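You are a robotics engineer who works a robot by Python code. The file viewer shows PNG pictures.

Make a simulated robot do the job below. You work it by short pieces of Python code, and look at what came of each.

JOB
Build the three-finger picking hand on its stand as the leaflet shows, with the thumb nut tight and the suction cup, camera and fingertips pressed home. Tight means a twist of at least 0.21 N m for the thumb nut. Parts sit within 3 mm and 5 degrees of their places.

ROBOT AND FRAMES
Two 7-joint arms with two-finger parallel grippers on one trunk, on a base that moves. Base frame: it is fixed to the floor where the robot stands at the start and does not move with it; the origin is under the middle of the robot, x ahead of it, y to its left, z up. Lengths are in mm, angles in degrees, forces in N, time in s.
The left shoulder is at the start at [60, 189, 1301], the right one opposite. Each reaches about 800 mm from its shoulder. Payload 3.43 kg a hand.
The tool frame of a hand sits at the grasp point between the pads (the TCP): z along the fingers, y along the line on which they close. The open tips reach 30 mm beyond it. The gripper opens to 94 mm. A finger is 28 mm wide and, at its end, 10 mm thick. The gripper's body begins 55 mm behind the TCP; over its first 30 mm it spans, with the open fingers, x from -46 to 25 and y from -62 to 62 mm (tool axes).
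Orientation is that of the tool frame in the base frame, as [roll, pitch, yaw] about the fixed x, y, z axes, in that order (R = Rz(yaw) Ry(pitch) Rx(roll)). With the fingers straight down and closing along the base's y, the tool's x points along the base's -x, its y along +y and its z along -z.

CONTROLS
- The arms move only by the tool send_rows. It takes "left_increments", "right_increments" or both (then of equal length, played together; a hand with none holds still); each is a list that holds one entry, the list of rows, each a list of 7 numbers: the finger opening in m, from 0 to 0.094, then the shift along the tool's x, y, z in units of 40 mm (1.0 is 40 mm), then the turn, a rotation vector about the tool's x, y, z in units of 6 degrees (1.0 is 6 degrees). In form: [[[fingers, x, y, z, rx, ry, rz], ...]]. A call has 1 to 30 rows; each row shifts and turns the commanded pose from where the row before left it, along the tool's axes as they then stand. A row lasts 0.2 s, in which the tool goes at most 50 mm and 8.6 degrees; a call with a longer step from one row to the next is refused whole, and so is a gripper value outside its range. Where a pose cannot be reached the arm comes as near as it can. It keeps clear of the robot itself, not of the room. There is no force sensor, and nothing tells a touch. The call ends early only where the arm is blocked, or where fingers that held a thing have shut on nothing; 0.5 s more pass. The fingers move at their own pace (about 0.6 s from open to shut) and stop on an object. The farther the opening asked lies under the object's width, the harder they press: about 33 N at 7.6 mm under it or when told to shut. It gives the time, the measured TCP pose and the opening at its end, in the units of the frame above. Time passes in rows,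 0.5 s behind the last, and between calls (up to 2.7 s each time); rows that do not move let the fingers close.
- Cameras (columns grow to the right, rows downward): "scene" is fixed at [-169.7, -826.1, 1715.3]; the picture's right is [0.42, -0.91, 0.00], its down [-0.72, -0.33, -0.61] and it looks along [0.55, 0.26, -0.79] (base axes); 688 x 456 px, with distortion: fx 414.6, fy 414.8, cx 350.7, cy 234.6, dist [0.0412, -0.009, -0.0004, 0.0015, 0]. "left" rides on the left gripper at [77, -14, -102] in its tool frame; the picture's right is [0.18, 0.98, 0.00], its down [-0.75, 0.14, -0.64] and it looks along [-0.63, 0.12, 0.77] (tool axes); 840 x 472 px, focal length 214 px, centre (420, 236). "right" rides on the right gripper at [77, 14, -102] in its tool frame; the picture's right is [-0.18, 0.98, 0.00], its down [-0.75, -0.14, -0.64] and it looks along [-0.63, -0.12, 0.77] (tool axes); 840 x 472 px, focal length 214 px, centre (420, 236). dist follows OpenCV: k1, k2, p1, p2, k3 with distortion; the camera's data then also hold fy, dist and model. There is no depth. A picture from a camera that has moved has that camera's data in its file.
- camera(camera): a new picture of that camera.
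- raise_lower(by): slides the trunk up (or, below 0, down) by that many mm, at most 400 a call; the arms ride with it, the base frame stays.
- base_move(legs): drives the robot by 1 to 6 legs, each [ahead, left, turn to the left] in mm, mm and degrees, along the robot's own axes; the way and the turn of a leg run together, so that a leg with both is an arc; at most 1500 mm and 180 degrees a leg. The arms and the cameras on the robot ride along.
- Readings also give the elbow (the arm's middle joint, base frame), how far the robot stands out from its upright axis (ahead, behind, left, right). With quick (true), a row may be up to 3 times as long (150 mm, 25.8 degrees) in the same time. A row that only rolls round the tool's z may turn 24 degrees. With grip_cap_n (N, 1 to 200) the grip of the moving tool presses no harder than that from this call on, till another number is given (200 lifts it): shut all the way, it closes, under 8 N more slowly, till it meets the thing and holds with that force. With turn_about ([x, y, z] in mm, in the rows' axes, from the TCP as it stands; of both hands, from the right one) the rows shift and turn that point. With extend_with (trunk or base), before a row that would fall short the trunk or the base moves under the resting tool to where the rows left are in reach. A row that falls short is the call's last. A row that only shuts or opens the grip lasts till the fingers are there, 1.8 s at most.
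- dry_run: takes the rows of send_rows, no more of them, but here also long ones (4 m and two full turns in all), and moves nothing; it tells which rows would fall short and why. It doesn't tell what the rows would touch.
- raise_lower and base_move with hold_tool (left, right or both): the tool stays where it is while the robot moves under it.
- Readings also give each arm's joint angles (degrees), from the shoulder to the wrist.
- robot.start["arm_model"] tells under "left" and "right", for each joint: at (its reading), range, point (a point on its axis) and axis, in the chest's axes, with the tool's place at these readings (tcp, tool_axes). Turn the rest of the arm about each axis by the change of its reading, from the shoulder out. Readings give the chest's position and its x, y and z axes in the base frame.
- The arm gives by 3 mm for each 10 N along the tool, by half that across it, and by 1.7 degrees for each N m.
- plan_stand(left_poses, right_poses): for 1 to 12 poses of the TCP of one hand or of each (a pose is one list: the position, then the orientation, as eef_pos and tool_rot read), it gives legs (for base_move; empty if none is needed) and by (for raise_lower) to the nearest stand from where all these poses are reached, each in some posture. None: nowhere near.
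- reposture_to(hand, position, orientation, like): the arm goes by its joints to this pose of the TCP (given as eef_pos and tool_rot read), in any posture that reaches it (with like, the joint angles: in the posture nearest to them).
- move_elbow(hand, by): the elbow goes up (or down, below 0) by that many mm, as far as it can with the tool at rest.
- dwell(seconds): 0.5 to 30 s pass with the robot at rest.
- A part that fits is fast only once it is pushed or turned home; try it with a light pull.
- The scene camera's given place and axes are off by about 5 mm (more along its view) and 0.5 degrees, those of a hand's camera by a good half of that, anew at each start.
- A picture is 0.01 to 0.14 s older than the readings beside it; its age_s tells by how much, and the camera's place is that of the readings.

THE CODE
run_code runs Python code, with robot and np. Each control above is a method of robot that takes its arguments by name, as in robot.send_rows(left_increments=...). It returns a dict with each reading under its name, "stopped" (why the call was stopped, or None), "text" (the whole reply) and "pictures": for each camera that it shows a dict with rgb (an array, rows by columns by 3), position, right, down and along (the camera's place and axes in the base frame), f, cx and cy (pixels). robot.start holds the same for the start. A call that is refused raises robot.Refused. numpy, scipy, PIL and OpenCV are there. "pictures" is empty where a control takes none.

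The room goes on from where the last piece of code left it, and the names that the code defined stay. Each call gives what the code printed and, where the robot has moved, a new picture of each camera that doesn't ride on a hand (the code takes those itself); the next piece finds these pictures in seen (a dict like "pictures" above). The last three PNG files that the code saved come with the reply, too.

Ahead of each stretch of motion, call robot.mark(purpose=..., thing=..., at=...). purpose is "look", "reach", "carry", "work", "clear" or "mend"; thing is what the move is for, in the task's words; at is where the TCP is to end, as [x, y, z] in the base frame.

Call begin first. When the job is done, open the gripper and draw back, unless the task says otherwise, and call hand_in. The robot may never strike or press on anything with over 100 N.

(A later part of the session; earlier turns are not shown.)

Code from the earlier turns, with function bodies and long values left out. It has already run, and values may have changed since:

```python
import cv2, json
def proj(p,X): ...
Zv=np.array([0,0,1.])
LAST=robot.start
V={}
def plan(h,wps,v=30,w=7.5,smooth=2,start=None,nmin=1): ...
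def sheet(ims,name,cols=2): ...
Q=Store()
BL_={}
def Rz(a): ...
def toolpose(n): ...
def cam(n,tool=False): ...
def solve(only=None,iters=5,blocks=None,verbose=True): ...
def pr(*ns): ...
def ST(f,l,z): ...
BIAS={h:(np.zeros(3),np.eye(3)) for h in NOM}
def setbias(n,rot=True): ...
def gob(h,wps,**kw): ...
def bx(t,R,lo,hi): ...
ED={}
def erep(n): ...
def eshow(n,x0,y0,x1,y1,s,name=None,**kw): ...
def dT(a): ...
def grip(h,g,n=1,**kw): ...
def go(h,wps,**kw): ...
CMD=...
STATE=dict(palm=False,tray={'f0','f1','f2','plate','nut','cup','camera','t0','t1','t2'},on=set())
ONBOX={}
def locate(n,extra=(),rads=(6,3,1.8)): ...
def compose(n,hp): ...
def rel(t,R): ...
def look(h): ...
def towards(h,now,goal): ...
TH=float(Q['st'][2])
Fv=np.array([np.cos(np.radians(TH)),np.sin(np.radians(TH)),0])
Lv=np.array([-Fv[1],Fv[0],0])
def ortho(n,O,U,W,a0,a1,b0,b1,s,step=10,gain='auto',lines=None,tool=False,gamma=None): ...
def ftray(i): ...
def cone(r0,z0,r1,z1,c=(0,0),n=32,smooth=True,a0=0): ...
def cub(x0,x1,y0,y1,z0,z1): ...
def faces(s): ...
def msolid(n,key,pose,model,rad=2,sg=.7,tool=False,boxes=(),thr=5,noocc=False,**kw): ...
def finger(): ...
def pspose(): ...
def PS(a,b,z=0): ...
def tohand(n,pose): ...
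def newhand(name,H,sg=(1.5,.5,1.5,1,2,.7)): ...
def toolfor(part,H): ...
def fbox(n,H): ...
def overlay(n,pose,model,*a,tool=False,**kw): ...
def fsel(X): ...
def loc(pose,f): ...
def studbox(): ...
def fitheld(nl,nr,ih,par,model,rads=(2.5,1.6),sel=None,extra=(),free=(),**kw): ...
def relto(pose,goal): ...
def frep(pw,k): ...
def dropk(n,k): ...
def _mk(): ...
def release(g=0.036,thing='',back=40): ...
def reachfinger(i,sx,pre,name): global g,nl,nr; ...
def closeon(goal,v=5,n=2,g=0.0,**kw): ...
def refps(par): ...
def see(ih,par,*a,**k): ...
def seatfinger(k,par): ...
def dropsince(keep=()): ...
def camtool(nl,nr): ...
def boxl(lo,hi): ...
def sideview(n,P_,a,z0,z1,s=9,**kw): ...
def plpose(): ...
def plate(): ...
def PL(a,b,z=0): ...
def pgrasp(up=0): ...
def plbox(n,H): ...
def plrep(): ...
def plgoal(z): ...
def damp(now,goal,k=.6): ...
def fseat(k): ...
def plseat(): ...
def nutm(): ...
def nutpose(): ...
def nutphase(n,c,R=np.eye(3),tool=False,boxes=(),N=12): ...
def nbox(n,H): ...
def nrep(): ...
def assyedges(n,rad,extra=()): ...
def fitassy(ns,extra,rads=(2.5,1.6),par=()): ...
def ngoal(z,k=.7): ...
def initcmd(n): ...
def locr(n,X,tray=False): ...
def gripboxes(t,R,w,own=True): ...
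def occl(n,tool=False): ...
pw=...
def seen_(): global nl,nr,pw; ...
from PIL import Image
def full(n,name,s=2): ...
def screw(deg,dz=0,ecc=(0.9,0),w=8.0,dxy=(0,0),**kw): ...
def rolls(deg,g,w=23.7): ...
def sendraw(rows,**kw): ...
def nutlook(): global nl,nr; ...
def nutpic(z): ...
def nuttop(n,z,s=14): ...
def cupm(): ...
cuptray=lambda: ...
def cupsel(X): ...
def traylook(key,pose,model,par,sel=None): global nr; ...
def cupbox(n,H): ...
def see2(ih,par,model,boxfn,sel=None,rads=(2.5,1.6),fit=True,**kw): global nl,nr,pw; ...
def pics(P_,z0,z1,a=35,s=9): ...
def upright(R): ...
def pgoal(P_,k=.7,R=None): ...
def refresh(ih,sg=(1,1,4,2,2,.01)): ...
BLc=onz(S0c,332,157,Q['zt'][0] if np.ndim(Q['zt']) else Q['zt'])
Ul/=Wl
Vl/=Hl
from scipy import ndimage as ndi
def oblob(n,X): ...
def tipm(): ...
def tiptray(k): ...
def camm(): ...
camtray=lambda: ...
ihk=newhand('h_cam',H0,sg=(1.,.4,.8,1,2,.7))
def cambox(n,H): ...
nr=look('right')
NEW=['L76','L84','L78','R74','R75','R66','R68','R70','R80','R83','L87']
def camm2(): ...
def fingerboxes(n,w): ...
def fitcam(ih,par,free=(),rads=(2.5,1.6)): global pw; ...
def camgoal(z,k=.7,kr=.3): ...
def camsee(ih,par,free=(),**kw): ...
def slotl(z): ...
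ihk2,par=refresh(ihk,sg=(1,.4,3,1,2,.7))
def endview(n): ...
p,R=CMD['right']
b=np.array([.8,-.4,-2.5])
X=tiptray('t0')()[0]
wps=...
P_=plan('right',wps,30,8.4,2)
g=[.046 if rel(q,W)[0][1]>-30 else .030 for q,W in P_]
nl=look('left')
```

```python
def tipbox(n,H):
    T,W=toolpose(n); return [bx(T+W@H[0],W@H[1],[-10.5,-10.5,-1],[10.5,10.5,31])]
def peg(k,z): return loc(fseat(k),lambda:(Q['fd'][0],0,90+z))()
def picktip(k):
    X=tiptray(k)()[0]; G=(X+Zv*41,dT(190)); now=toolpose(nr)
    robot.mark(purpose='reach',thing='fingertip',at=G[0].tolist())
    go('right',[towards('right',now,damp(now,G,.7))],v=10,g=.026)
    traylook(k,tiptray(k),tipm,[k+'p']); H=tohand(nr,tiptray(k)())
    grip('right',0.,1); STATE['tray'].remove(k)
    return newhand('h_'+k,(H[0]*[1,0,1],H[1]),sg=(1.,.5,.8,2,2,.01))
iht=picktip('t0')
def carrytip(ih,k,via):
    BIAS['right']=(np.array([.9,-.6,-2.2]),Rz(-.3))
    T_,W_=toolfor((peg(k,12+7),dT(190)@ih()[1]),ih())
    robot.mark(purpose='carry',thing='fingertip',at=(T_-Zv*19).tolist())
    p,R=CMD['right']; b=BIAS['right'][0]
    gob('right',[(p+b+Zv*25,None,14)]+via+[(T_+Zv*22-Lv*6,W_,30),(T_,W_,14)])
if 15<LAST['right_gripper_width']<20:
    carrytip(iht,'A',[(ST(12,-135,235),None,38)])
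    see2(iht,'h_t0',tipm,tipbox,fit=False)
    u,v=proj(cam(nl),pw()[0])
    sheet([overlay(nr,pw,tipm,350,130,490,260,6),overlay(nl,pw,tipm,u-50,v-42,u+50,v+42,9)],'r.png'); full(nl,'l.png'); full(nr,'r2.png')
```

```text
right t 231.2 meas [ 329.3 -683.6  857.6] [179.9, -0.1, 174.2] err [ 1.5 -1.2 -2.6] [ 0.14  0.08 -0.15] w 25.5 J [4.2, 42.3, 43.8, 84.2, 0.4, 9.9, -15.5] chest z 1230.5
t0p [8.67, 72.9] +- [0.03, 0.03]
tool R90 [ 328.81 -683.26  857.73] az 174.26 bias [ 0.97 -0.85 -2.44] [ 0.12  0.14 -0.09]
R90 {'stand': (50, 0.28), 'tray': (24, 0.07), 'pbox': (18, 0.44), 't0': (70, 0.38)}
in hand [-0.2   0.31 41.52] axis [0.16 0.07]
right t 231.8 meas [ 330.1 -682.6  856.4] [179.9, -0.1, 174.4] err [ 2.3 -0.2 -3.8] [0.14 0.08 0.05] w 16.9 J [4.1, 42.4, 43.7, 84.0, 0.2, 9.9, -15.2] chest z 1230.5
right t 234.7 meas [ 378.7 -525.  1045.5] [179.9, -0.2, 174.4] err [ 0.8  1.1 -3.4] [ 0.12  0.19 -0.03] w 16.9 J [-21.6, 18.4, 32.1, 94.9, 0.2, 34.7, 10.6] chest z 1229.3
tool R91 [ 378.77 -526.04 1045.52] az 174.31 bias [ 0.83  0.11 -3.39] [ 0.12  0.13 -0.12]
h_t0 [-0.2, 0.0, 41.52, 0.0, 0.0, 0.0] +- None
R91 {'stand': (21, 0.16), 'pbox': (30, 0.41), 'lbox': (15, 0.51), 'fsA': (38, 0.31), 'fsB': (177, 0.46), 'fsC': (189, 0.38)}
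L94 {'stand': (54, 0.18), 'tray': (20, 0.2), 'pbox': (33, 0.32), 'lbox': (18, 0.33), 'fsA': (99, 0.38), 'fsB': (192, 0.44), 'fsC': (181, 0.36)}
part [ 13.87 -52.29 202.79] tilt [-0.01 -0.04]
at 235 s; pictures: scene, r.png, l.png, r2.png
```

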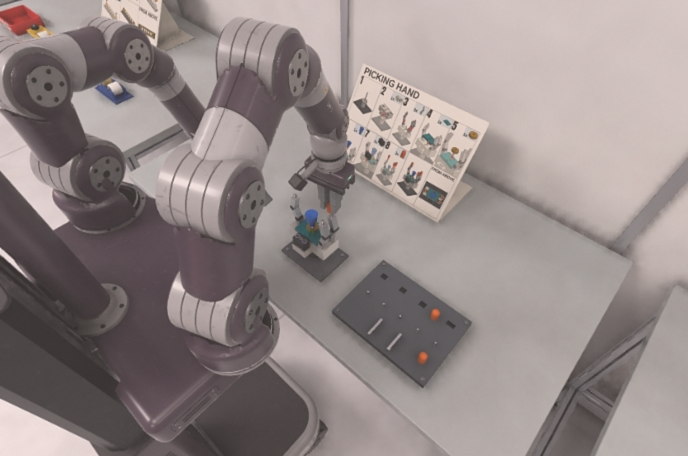

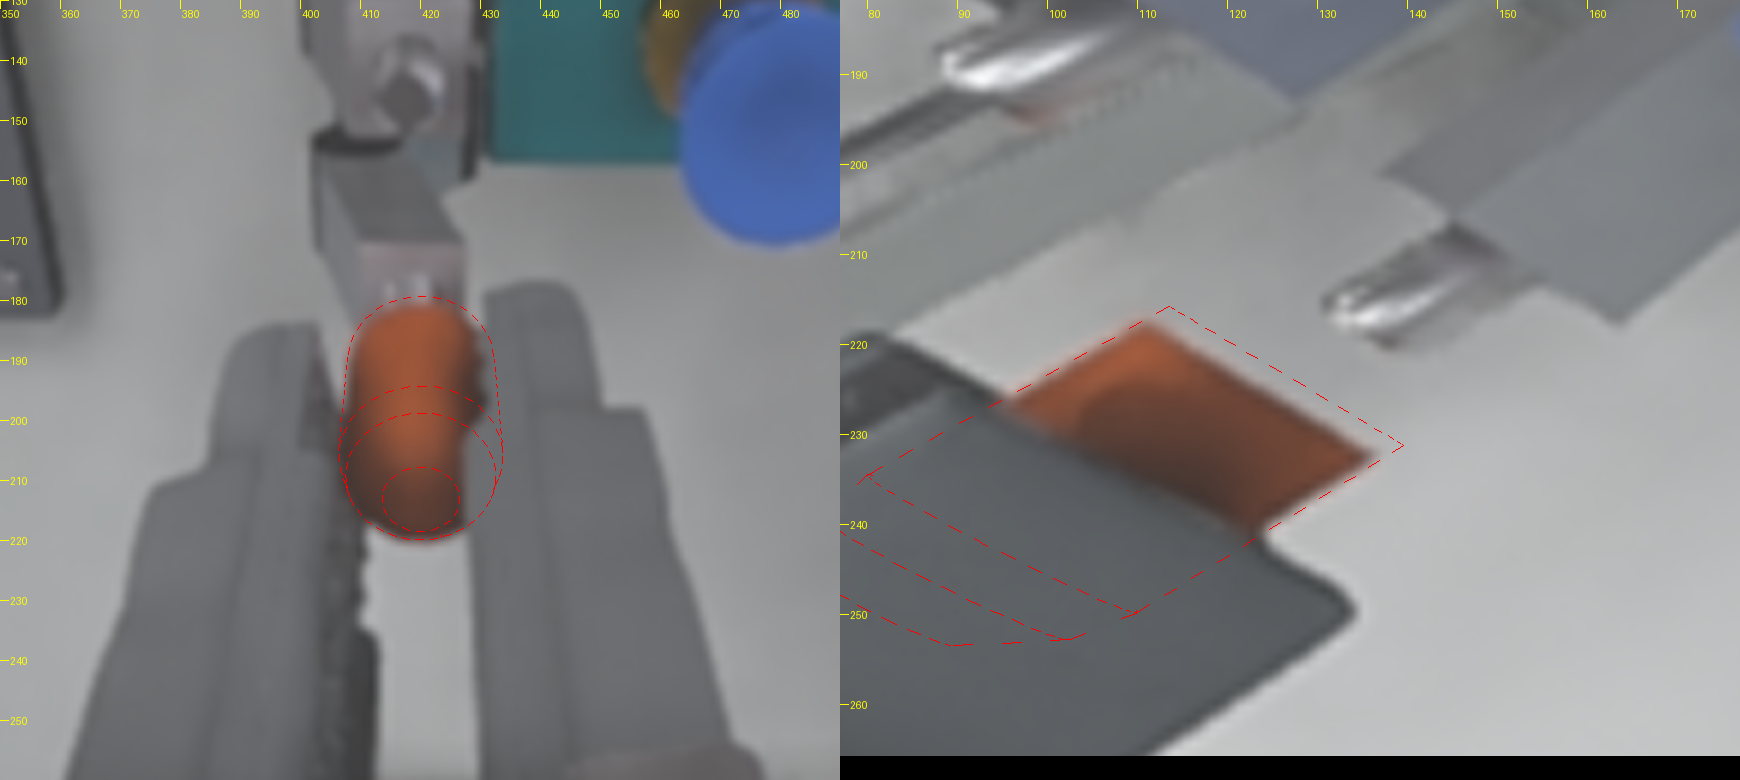

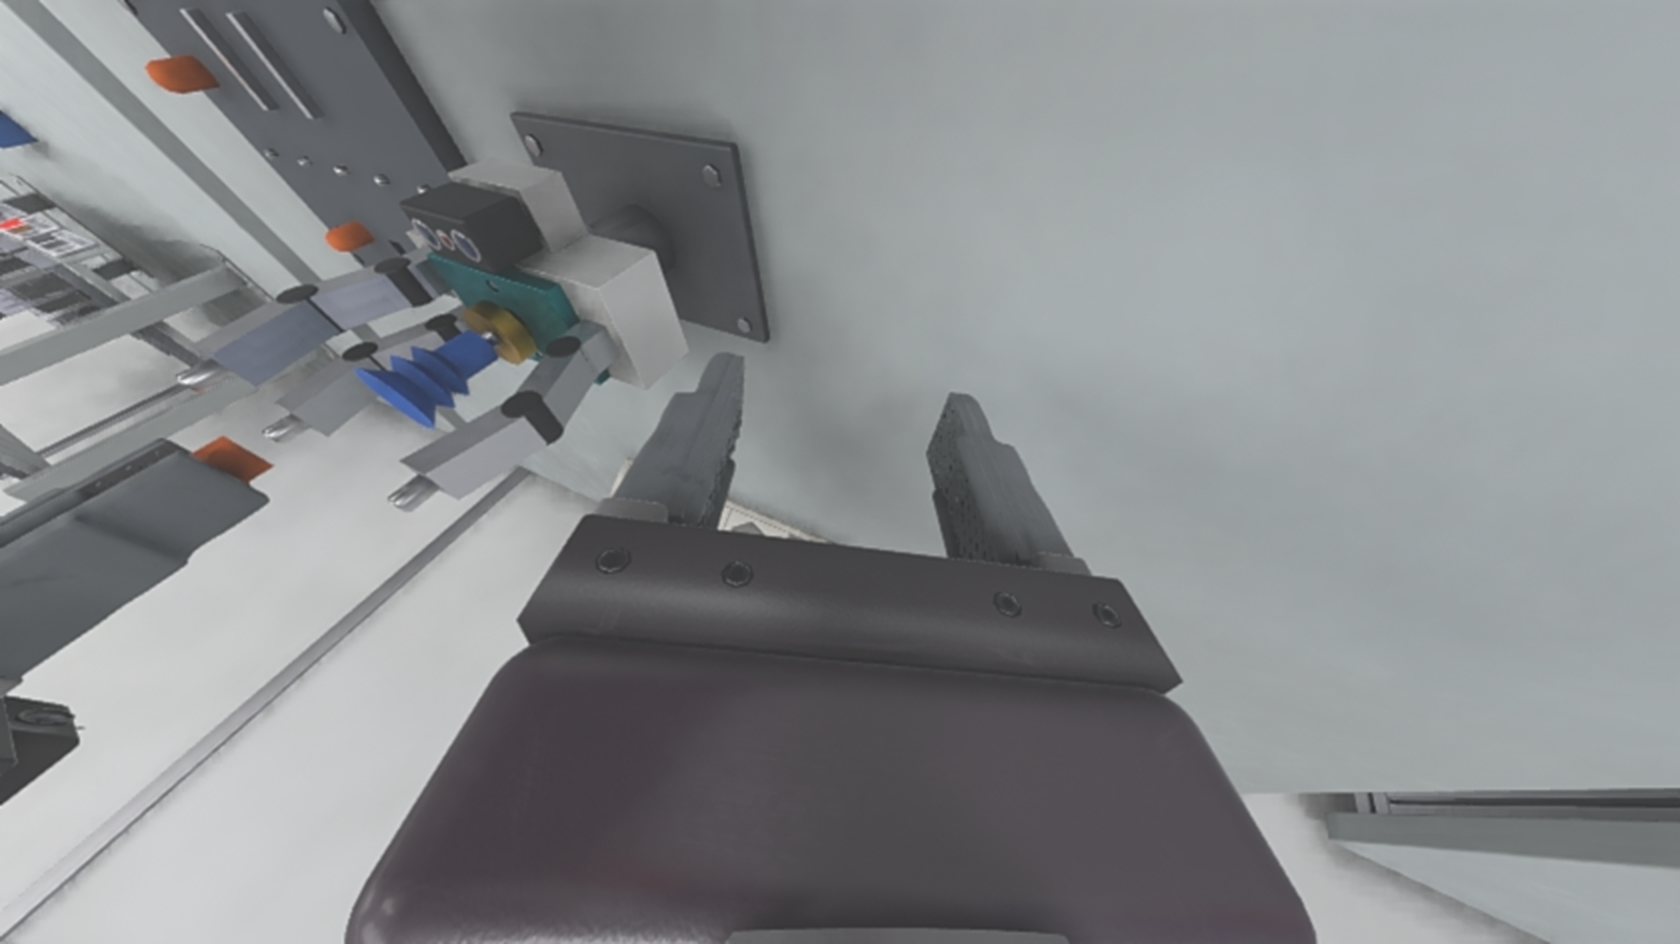

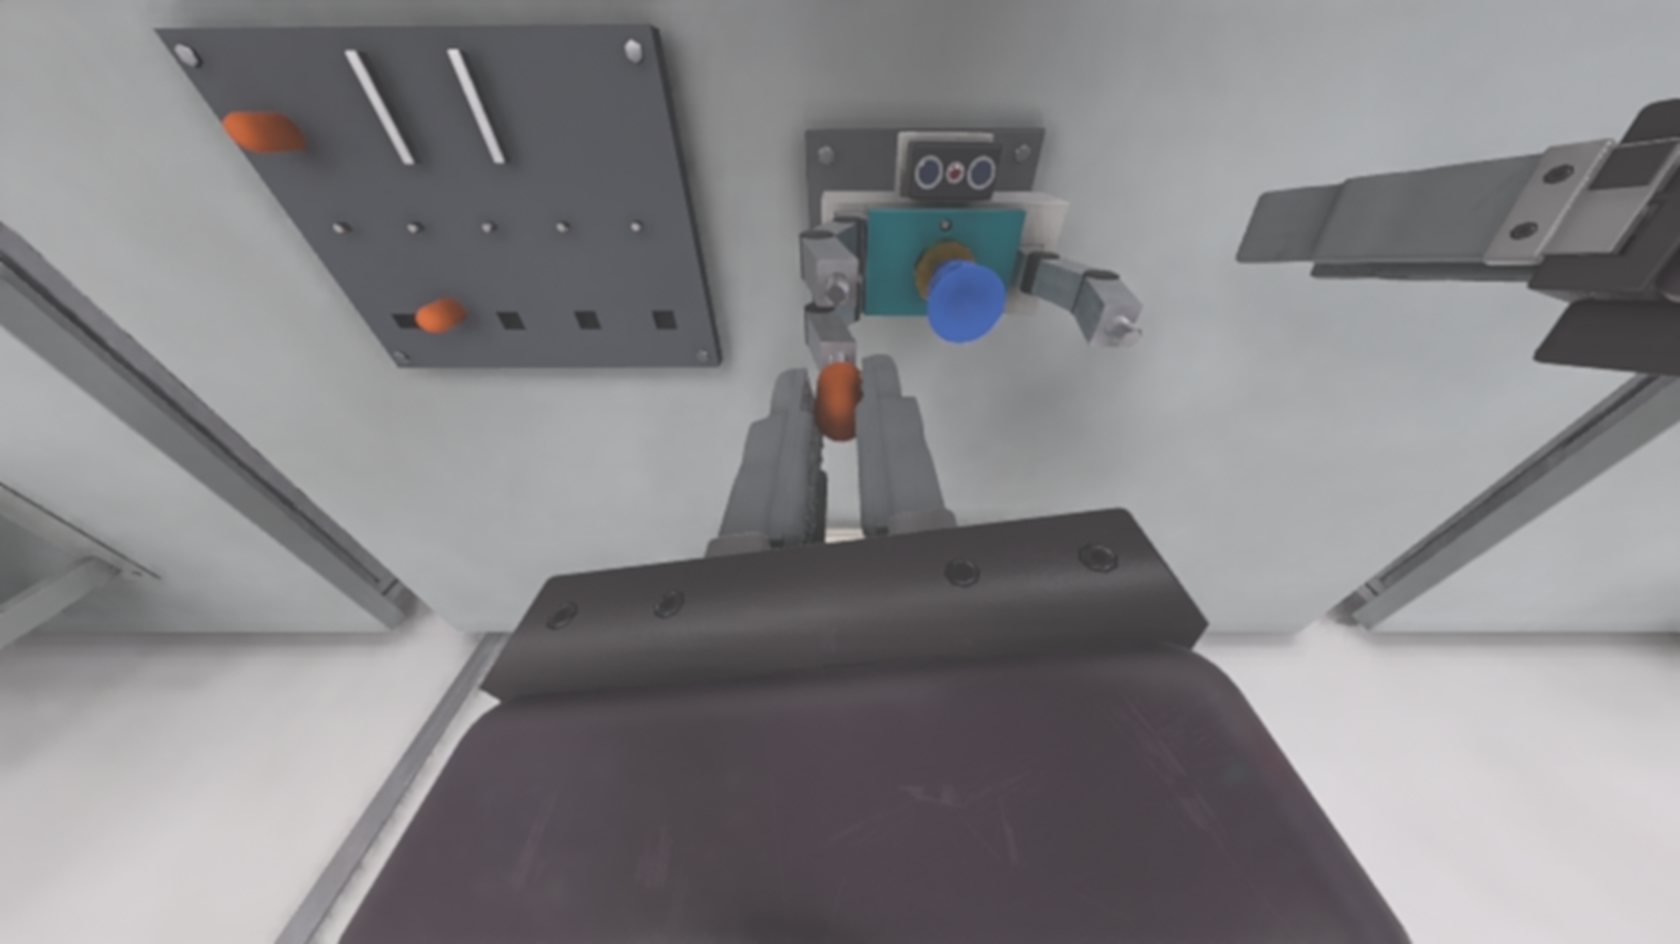

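```python
def fittip(ih,par,k,rads=(4,2.5,1.6)):
    global pw
    pw=compose(nr,ih)
    for rad in rads:
        T,W=toolpose(nr); B=[bx(peg(j,0),np.eye(3),[-10,-10,0],[10,10,32]) for j in DONE]
        msolid(nr,'held',ih,tipm,rad,sg=.7,tool=True,noocc=True,thr=6,step=1.5,boxes=[(W.T@(c-T),W.T@R,h) for c,R,h in B],
               sel=lambda X:(lambda Y:((X[:,2]<.1)&(np.abs(Y[:,1])<7.3))|((X[:,2]>20)&(Y[:,0]<-2)&(Y[:,1]>-6)&(Y[:,1]<3.5)&(np.hypot(X[:,0],X[:,1])>6)))(X@ih()[1].T))
        msolid(nl,'held',pw,tipm,rad,sg=.6,noocc=True,thr=5,boxes=fingerboxes(nr,17)+B,use=[0],step=1.2,margin=1.,sel=lambda X:X[:,2]<9)
        solve(only=[par,'v_'+nr,'v_'+nl,'fs'+k],iters=2,verbose=False,blocks=lambda q:q[1] in NEW+[nl,nr] or q[2]=='held')
    pr(par,'fs'+k); setbias(nr); t,R=pw(); F=fseat(k)()[1]; z=(t-peg(k,0))@F[:,2]
    print('height over seat',z.round(2),'offset f,l',Rz(-TH)@(t-peg(k,z)),'tilt',np.degrees((Rz(-TH)@(R[:,2]-F[:,2]))[:2]),'rms',[(len(ED[(n,'held')][0]),float((np.sqrt(np.mean(BL_[('e',n,'held')]()**2))*ED[(n,'held')][3]).round(2))) for n in (nl,nr) if (n,'held') in ED])
    sheet([sideview(nl,peg(k,8),20,175,220,s=16),eshow(nr,385,150,455,230,9)],'sv.png')
DONE=[]
Q.s['h_t0'][2]=2
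fittip(iht,'h_t0','A')
```

```text
h_t0 [-0.1, 0.12, 39.87, 1.13, -1.43, -0.0] +- [0.14, 0.21, 0.25, 0.83, 0.48, 0.01]
fsA [0.55, 0.05, -0.07, 0.05, -0.91, -0.03] +- [0.14, 0.1, 0.06, 0.1, 0.12, 0.3]
tool R91 [ 378.78 -525.98 1045.78] az 174.3 bias [ 0.84  0.17 -3.13] [ 0.09  0.15 -0.13]
height over seat 19.74 offset f,l [-0.46  0.82 -0.01] tilt [-1.58 -0.01] rms [(60, 0.35), (42, 0.31)]
at 235 s; pictures: sv.png
```

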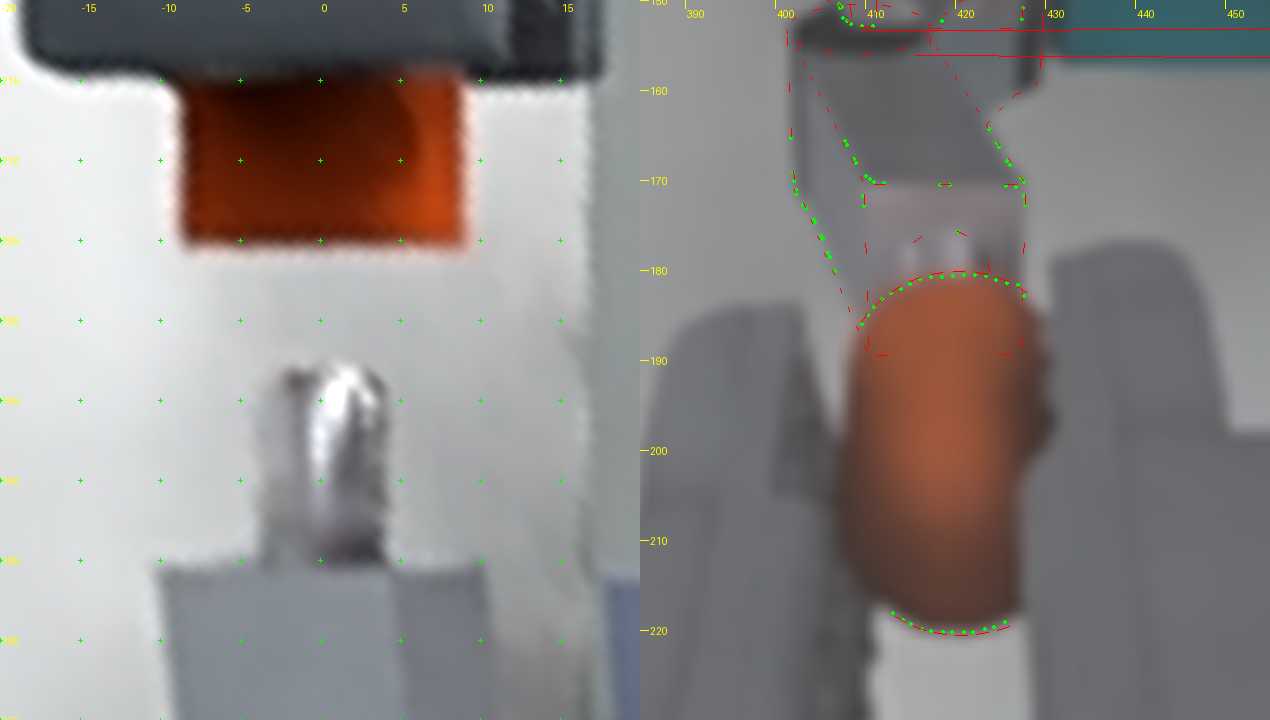

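```python
Q.s['h_t0'][3:5]=.3; fittip(iht,'h_t0','A',rads=(1.6,))
def tipgoal(k,z,g=.7):
    t,R=pw(); e=peg(k,z)-t; e[:2]=g*(peg(k,max(z,0))-t)[:2]; p,C=CMD['right']; return (p+e,None)
def tipsee(ih,par,k,**kw):
    global nl,nr,pw
    nr=look('right'); nl=look('left'); V[nl]['mate']=nr; initcmd(nr); X=tipbox(nr,ih())+[bx(peg(j,0),np.eye(3),[-10.5,-10.5,0],[10.5,10.5,33]) for j in DONE]
    locate(nl,X); assyedges(nl,1.8,X); solve(only=['v_'+nl],iters=2,verbose=False); locr(nr,X); print('TCP z',rel(*toolpose(nr))[0][2].round(2))
    fittip(ih,par,k,**kw)
go('right',[tipgoal('A',11.7,.75)],v=3); tipsee(iht,'h_t0','A',rads=(2.5,1.6))
```

```text
h_t0 [-0.01, 0.32, 40.15, 0.08, -0.38, -0.0] +- [0.14, 0.18, 0.22, 0.29, 0.26, 0.01]
fsA [0.55, 0.05, -0.07, 0.05, -0.91, -0.03] +- [0.14, 0.1, 0.06, 0.1, 0.12, 0.3]
tool R91 [ 378.75 -525.97 1045.91] az 174.29 bias [ 0.81  0.18 -3.01] [ 0.08  0.14 -0.14]
height over seat 19.59 offset f,l [-0.62  1.01 -0.02] tilt [-0.37 -0.84] rms [(60, 0.32), (42, 0.45)]
right t 235.9 meas [ 378.2 -527.2 1037.7] [179.9, -0.1, 174.4] err [ 0.  -0.1 -3.3] [ 0.11  0.09 -0.03] w 16.9 J [-21.5, 19.3, 32.6, 94.6, 0.2, 33.5, 10.4] chest z 1229.3
TCP z 236.55
h_t0 [-0.03, 0.29, 40.14, 0.11, -0.69, -0.0] +- [0.06, 0.13, 0.07, 0.27, 0.22, 0.01]
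fsA [0.56, 0.03, -0.07, 0.03, -0.91, -0.02] +- [0.14, 0.1, 0.06, 0.1, 0.13, 0.3]
tool R92 [ 378.72 -526.96 1038.2 ] az 174.27 bias [ 0.56  0.13 -2.84] [ 0.06  0.09 -0.16]
height over seat 11.87 offset f,l [-0.33  0.13 -0.  ] tilt [-0.74 -0.87] rms [(59, 0.38), (46, 0.41)]
at 236 s; pictures: scene, sv.png
```

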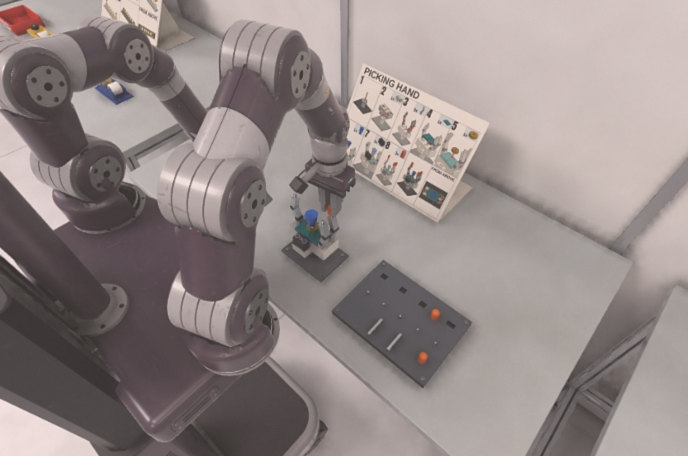

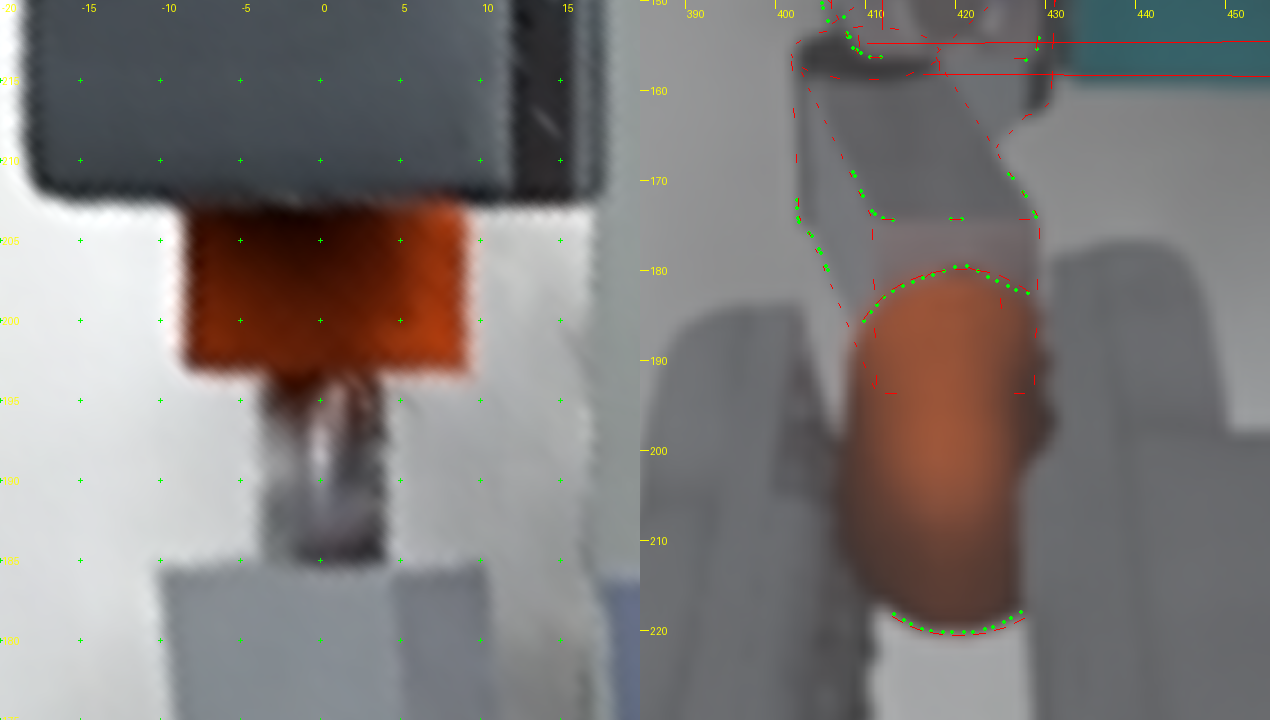

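```python
go('right',[tipgoal('A',2.0,.7)],v=2); tipsee(iht,'h_t0','A',rads=(2.5,1.6))
```

```text
right t 237.9 meas [ 378.7 -528.4 1028.6] [179.9, -0.1, 174.4] err [ 0.4 -1.1 -2.6] [ 0.11  0.09 -0.03] w 16.9 J [-21.3, 20.3, 33.2, 94.4, 0.2, 32.1, 10.2] chest z 1229.3
TCP z 227.0
h_t0 [-0.03, 0.26, 40.12, 0.16, -0.88, -0.0] +- [0.05, 0.11, 0.06, 0.26, 0.2, 0.01]
fsA [0.56, 0.04, -0.06, 0.05, -0.85, 0.05] +- [0.14, 0.1, 0.06, 0.1, 0.13, 0.3]
tool R93 [ 378.58 -527.86 1028.64] az 174.29 bias [ 0.25 -0.52 -2.54] [ 0.05  0.08 -0.14]
height over seat 2.31 offset f,l [-0.2  -0.56  0.01] tilt [-0.94 -0.8 ] rms [(59, 0.36), (45, 0.32)]
at 238 s; pictures: scene, sv.png
```

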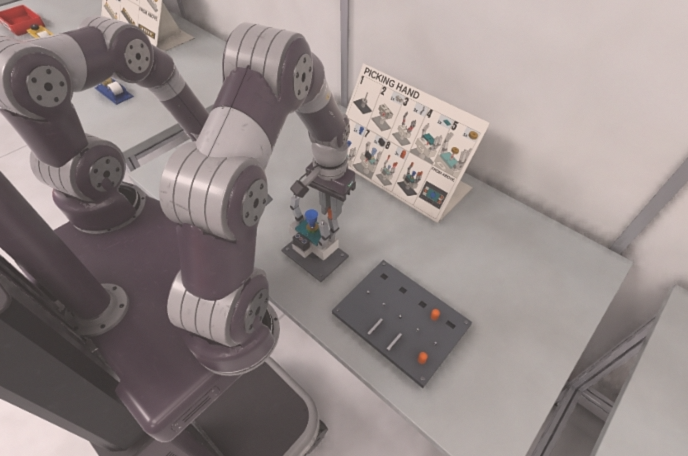

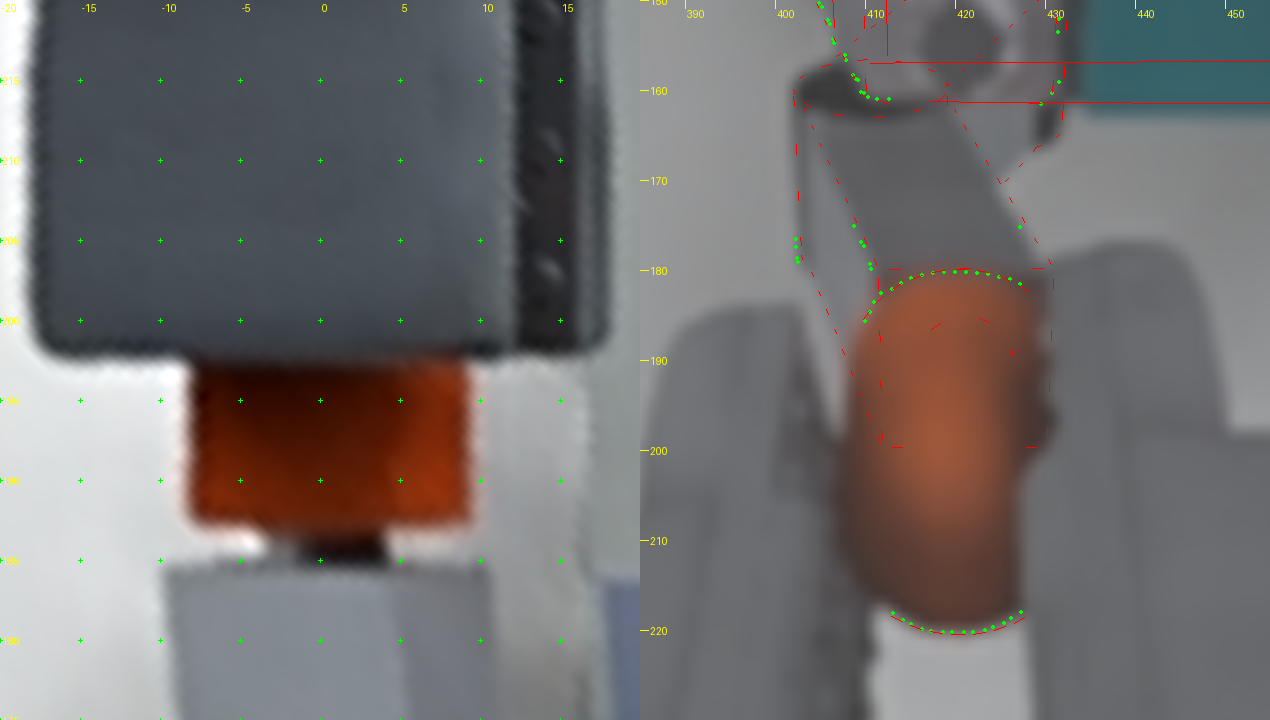

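```python
robot.mark(purpose='work',thing='fingertip',at=(peg('A',41)).tolist())
go('right',[tipgoal('A',-6.0,.5)],v=2.5)
iht2,par=refresh(iht,sg=(.5,.3,2,.3,1,.01)); tipsee(iht2,par,'A',rads=(2,1.3))
```

```text
right t 239.0 meas [ 380.2 -526.8 1025.6] [179.9, -0.1, 174.4] err [1.7 0.3 2.7] [ 0.11  0.09 -0.03] w 16.9 J [-21.3, 20.9, 33.4, 94.0, 0.3, 31.8, 10.2] chest z 1229.5
TCP z 224.53
hh6 [0.02, 0.16, 39.62, 0.09, -1.13, -0.0] +- [0.13, 0.16, 0.22, 0.28, 0.45, 0.01]
fsA [0.59, 0.03, -0.07, 0.03, -0.9, 0.03] +- [0.14, 0.1, 0.07, 0.11, 0.13, 0.31]
tool R94 [ 378.93 -527.4  1025.96] az 174.3 bias [ 0.44 -0.28  3.1 ] [ 0.11  0.02 -0.13]
height over seat 0.15 offset f,l [-0.01 -0.1   0.  ] tilt [-2.12 -1.03] rms [(68, 0.37), (45, 0.25)]
at 239 s; pictures: scene, sv.png
```

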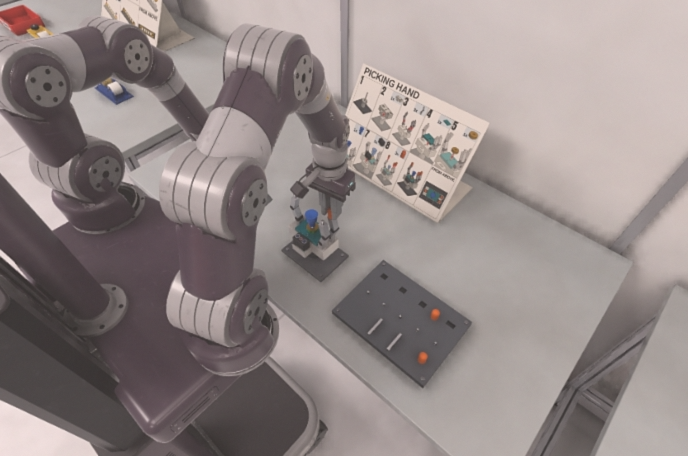

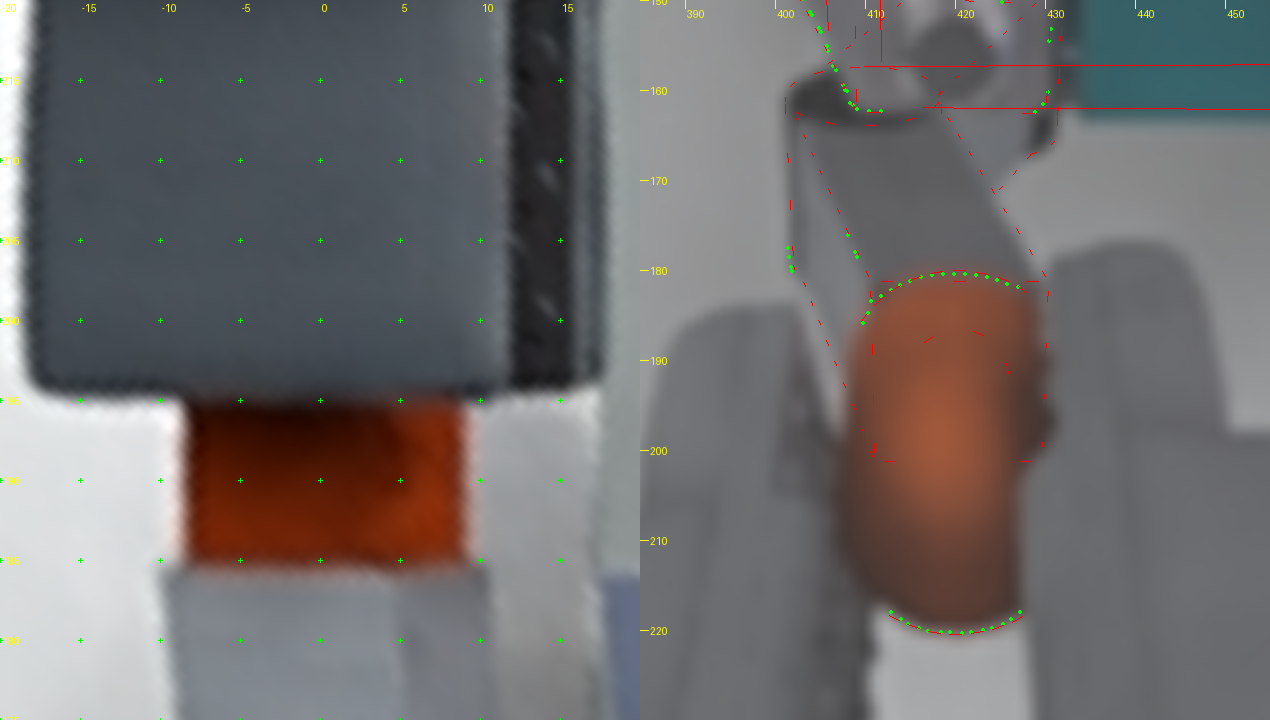

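```python
robot.mark(purpose='work',thing='fingertip',at=(peg('A',40)).tolist())
p,R=CMD['right']; go('right',[(p+Zv*7.7,None)],v=3)
iht2,par=refresh(iht,sg=(.5,.3,2,.3,1,.01)); tipsee(iht2,par,'A',rads=(2,1.3))
```

```text
right t 240.0 meas [ 379.7 -527.  1025.8] [179.8, -0.1, 174.4] err [ 1.2  0.1 -4.8] [ 0.21  0.08 -0.03] w 16.9 J [-21.3, 20.4, 33.4, 94.4, 0.3, 31.7, 10.2] chest z 1228.3
TCP z 224.74
hh7 [-0.11, 0.18, 39.66, 0.07, -1.44, -0.0] +- [0.13, 0.16, 0.22, 0.28, 0.45, 0.01]
fsA [0.59, -0.0, -0.03, 0.1, -0.89, 0.13] +- [0.14, 0.1, 0.06, 0.1, 0.13, 0.31]
tool R95 [ 378.3  -527.74 1026.16] az 174.27 bias [-0.2  -0.62 -4.39] [ 0.19  0.09 -0.15]
height over seat 0.27 offset f,l [-0.32 -0.5   0.01] tilt [-2.26 -1.15] rms [(68, 0.34), (45, 0.24)]
at 240 s; pictures: scene, sv.png
```

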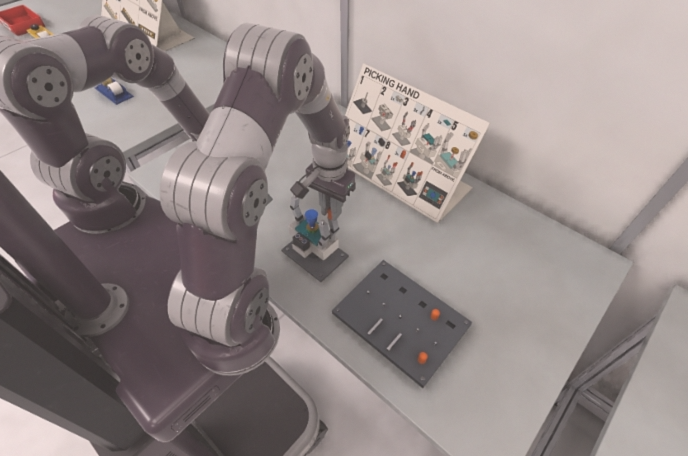

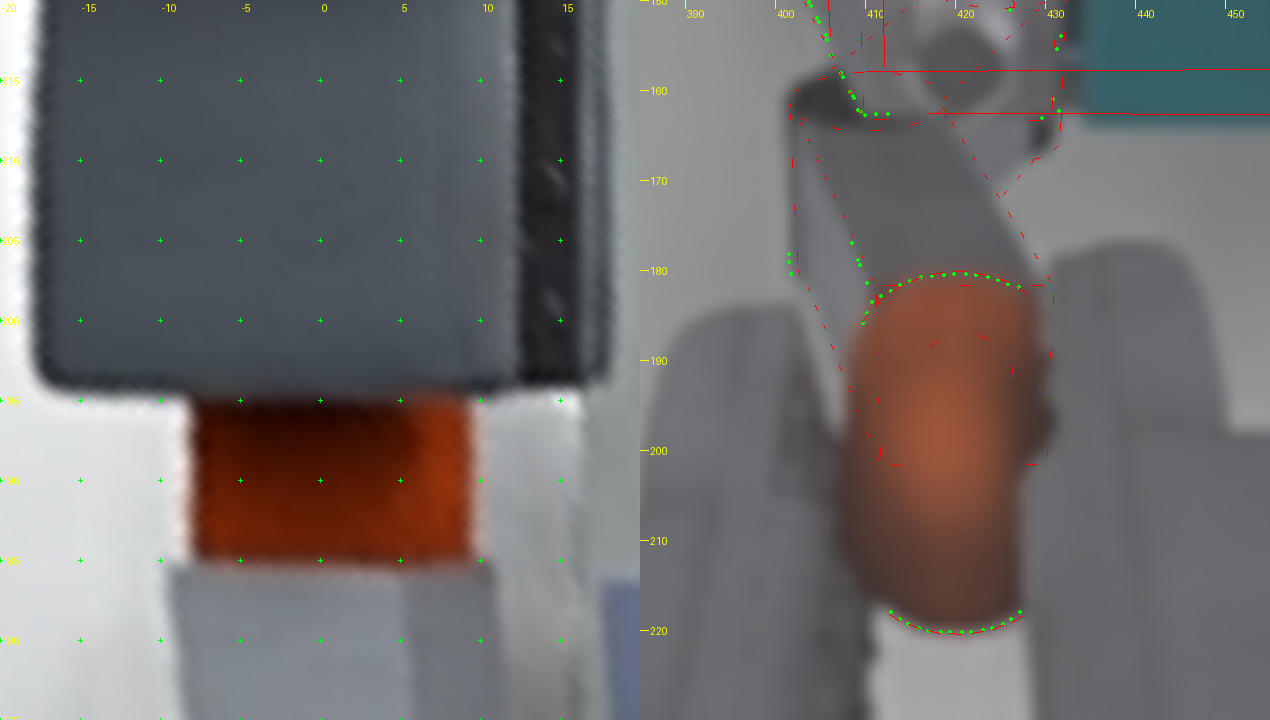

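```python
ims=[ortho(n,BLc,Ul,Vl,248,330,20,124,9,step=5) for n in ('R61','R65')]
sheet(ims,'leaf1.png',2)
print([ (k,Q[k].round(2).tolist()) for k in Q.v if not k.startswith(('v_','h','b_'))])
```

```text
[('mt_left', [1.54, -2.06, -2.49, 0.68, 0.27, 0.05]), ('in_left', [0.0, 0.03, 0.03]), ('mt_right', [-1.74, -0.31, 1.35, -0.27, -0.09, -0.17]), ('in_right', [0.0, 0.03, -0.15]), ('mt_scene', [-2.22, -2.12, 3.77, 0.5, 0.2, -0.93]), ('in_scene', [-0.0, 0.01, 0.02]), ('zt', 801.21), ('st', [379.84, -471.88, -15.88]), ('std', [54.57, 74.48, 6.41, 42.08, 61.93, 9.87]), ('stud', 131.24), ('tr', [300.64, -750.65, -15.89]), ('trd', [99.98, 135.01, 15.05, 89.08, 123.94, 17.76]), ('pl', [271.07, -755.95, 831.57, -6.42]), ('pld', [26.14, 39.09, 18.99]), ('p_nut', [277.54, -643.39, 830.48]), ('p_leafBL', [742.56, -332.73, 806.12]), ('p_dU0', [404.67, -667.85, 874.26]), ('p_dL0', [390.45, -663.68, 841.79]), ('p_dU1', [388.31, -725.61, 874.06]), ('p_dL1', [374.32, -721.0, 842.54]), ('p_dU2', [371.62, -783.31, 873.8]), ('p_dL2', [357.74, -778.75, 842.12]), ('p_lensR', [327.78, -874.95, 842.64]), ('p_lensM', [330.94, -863.27, 842.64]), ('p_lensL', [334.19, -851.43, 842.67]), ('pa', [775.96, -228.86, 1.59]), ('pad', [27.93, 61.79, 35.65]), ('sock', [15.01, 8.38, 40.51, 55.27, 6.3, 28.91]), ('ledge', [53.81, 21.8, -13.88]), ('slot', [35.94, 45.84, 9.94]), ('gs', [24.63, -64.53, 21.56, 39.23]), ('gt', [13.63, 29.95, 0.81]), ('phole', 4.46), ('pa2', [774.26, -229.88, 2.1]), ('fl', [27.34, 58.61, 52.0, 20.0, 4.0]), ('nutr', 14.83), ('plt', 6.0), ('ft0', [61.33, 99.89, 21.72, 0.14, 2.3, 0.1]), ('ft1', [61.49, 40.21, 21.62, 0.63, 2.26, 1.74]), ('ft2', [61.32, -19.77, 21.71, 0.28, 2.32, 1.04]), ('fj', [0.65, 19.02, 14.0, 51.73, 7.33, 8.41]), ('fd', [5.61, 89.87, 7.01, 6.98, 14.19, 8.17]), ('ff',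 [6.85, 8.01, -18.95, 6.05, -5.61, -16.83, 17.07]), ('fp', [4.0, 102.0]), ('ps', [-0.25, -0.46, 95.01, 0.04, 0.01, -0.56]), ('pl6', [-27.07, -13.2, 30.49, -2.33, 0.2, 9.77]), ('plm', [26.17, 39.07, 6.99, 4.35, 2.75, 18.99]), ('fsA', [0.59, -0.0, -0.03, 0.1, -0.89, 0.13]), ('fsB', [0.53, 0.23, -0.02, -0.01, -0.44, -0.26]), ('fsC', [0.52, -0.29, -0.19, 0.06, -0.81, -0.02]), ('pls', [0.19, -0.01, 102.91, 0.07, 0.4, 0.2]), ('nm', [15.1, 8.55, 4.12, 7.89, 13.71]), ('na', 13.3), ('cup', [-5.06, -100.07]), ('cupd', [7.71, 17.35, 12.84, 20.9, 8.29, 25.41, 13.82, 28.84, 9.1, 33.62, 16.02, 40.88]), ('tipd', [9.07, 21.4, 8.13, 25.43, 4.1, 29.46]), ('t0p', [8.67, 72.9]), ('t1p', [50.95, -60.15]), ('t2p', [-55.85, -98.44]), ('camp', [59.88, -99.99, -0.11]), ('camd', [10.29, 19.36, 25.32, 26.56, 12.0, 6.38, 4.11]), ('plugd', [4.29, 9.56, 8.9]), ('cbody', [10.54, 19.68, 24.38])]
at 240 s; pictures: leaf1.png
```

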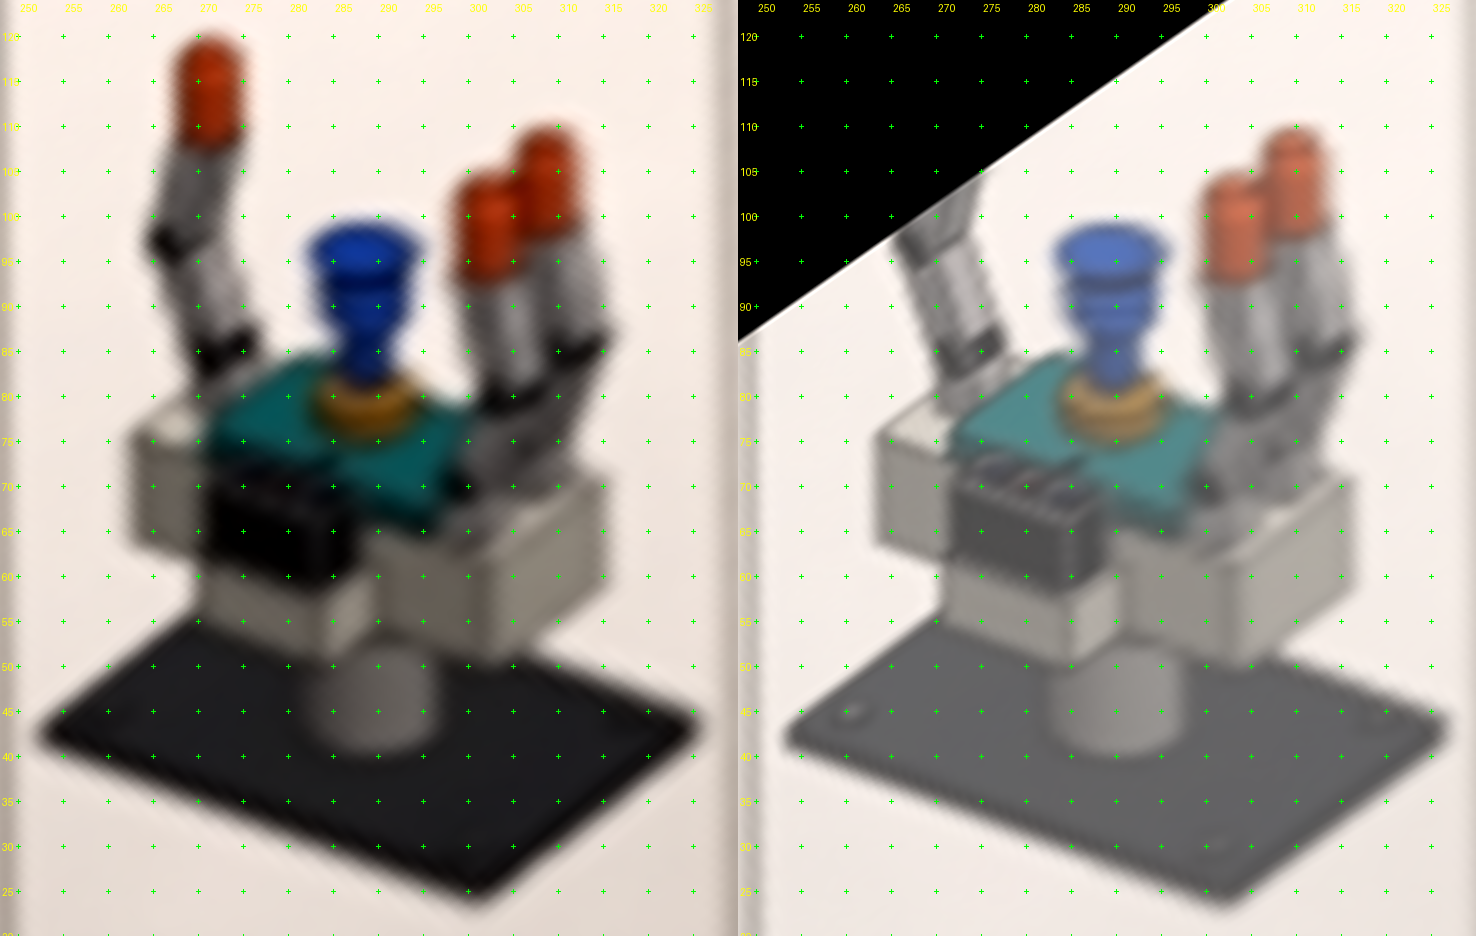

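```python
from scipy.spatial import ConvexHull
import time
def lfit(n,a0=248,a1=330,b0=20,b1=124,da=0,iters=7):
    c=cam(n); s=2; SS=8; Wd,Hd=int((a1-a0)*s),int((b1-b0)*s)
    aa,bb=np.meshgrid(a0+(np.arange(Wd)+.5)/s,b1-(np.arange(Hd)+.5)/s); X=BLc+aa.reshape(-1,1)*Ul+bb.reshape(-1,1)*Vl
    uv=proj(c,X).astype(np.float32); ok=(uv[:,0]>2)&(uv[:,0]<837)&(uv[:,1]>2)&(uv[:,1]<469)
    I=cv2.remap(c['rgb'].astype(np.float32),uv[:,0].reshape(Hd,Wd),uv[:,1].reshape(Hd,Wd),cv2.INTER_CUBIC).reshape(-1,3)
    ok&=(aa.ravel()>251+da)&(aa.ravel()<327+da)
    def fing(f,l,sg):
        out=[]
        for Vx,m,sm in finger():
            if Vx[:,2].min()<-1 : Vx=Vx.copy(); Vx[:,2]=np.maximum(Vx[:,2],0)
            if Vx[:,2].max()<1 or Vx[:,2].min()>88: continue
            out.append((np.c_[f-sg*Vx[:,1],l+sg*(Vx[:,0]-Q['fd'][0]),95+Vx[:,2]],m,sm))
        return sorted(out,key=lambda q:q[0][:,2].mean())
    def mv(S,t): return [(Vx+t,m,sm) for Vx,m,sm in S]
    def basis(p):
        A=p[:8].reshape(2,4); al=np.radians(34.5); el=np.radians(32); vd=np.array([np.cos(al)*np.cos(el),np.sin(al)*np.cos(el),-np.sin(el)])
        def P(Y):
            Y=(Y-[0,0,100])/100; q=(Y@A[:,:3].T)/(1+p[8]*(Y@vd))[:,None]+A[:,3]; return np.c_[(q[:,0]-a0)*s*SS-.5,(b1-q[:,1])*s*SS-.5]
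        S=[cub(-55,55,-75,75,0,6),cone(18,6,18,59),cub(-28,28,-62,62,59,95),cub(-54,-28,-22,22,59,81)]+fing(0,53,1)+mv(tipm(),[0,53,185+p[12]])
        S+=[cub(-26,26,-39,39,96,103),cone(14.8,109+p[11],14.8,117+p[11])]+mv(cupm(),[0,0,122+p[10]])+mv([cub(-11,11,-20,20,0,25)]+camm()[1:],[-41,0,81+p[9]])
        S+=fing(15,-53,-1)+mv(tipm(),[15,-53,185+p[12]])+fing(-15,-53,-1)+mv(tipm(),[-15,-53,185+p[12]])
        lab=np.zeros((Hd*SS,Wd*SS),np.uint8); k=0; own=[0]
        for j,so in enumerate(S):
            Vx,m,sm=so; q=P(Vx); N_,D=faces(so); vis=N_@vd<0
            polys=[q[ConvexHull(q).vertices]] if sm else [q[[i,(i+1)%m,m+(i+1)%m,m+i]] for i in range(m) if vis[i]]
            polys+=[q[:m]] if vis[m] else [q[m:]]
            for pl in polys: k+=1; own.append(j+1); cv2.fillPoly(lab,[np.round(pl*16).astype(np.int32)],k,cv2.LINE_8,4)
        idx=(np.arange(Hd*SS)[:,None]//SS)*Wd+np.arange(Wd*SS)[None]//SS
        B=np.bincount((idx*(k+1)+lab).ravel(),minlength=Hd*Wd*(k+1)).reshape(Hd,Wd,k+1).astype(np.float32)/SS**2
        sil=cv2.morphologyEx((lab>0).astype(np.uint8),cv2.MORPH_GRADIENT,cv2.getStructuringElement(cv2.MORPH_ELLIPSE,(5,5)))
        ed=(cv2.morphologyEx(lab,cv2.MORPH_GRADIENT,cv2.getStructuringElement(cv2.MORPH_ELLIPSE,(5,5)))>0)
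        B=np.dstack([B]+[cv2.resize(e.astype(np.float32),(Wd,Hd),interpolation=cv2.INTER_AREA) for e in (sil,ed)])
        return ndi.gaussian_filter(B,(p[13]*s,p[14]*s,0)).reshape(Hd*Wd,-1)
    p=np.array([22.1,-32.2,0,288.8+da,17.1,11.9,33,75,0,0,0,0,0,.7,.8]); st=np.array([.15]*8+[.01,.4,.4,.4,.4,.05,.05]); pri=np.array([0]*8+[0,0,0,0,1e6,0,0.])
    for it in range(iters):
        B=basis(p); Bo=B[ok].astype(float); C=np.linalg.solve(Bo.T@Bo+1e-2*np.eye(B.shape[1]),Bo.T@(I[ok]-130)); r=(Bo@C-(I[ok]-130))
        J=[]
        for j in range(len(p)):
            q=p.copy(); q[j]+=st[j]*(-1)**it; d=(basis(q)[ok]@C-Bo@C)/st[j]*(-1)**it; d-=Bo@np.linalg.solve(Bo.T@Bo+1e-2*np.eye(B.shape[1]),Bo.T@d); J.append(d.ravel())
        J=np.array(J).T; p=p-np.linalg.solve(J.T@J+np.diag(pri+1),J.T@r.ravel()+pri*p)
    print(n,'rms',r.std().round(2),'cam dz %.2f cup z %.2f nut dz %.2f'%(p[9],122+p[10],p[11]),p[:9].round(2),p[13:].round(2))
    return Image.fromarray(np.clip(np.hstack([I.reshape(Hd,Wd,3),(B@C+130).reshape(Hd,Wd,3)]),0,255).astype(np.uint8)).resize((Wd*8,Hd*4),Image.BICUBIC)
t0_=time.time(); lfit('R61').save('leaf1.png'); print(time.time()-t0_)
```

```text
R61 rms 5.46 cam dz -0.20 cup z 121.79 nut dz -1.39 [ 22.25 -32.56  -0.51 288.71  17.4   11.92  33.19  75.14  -0.01] [1.11 1.01]
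12.495965719223022
at 240 s; pictures: leaf1.png
```

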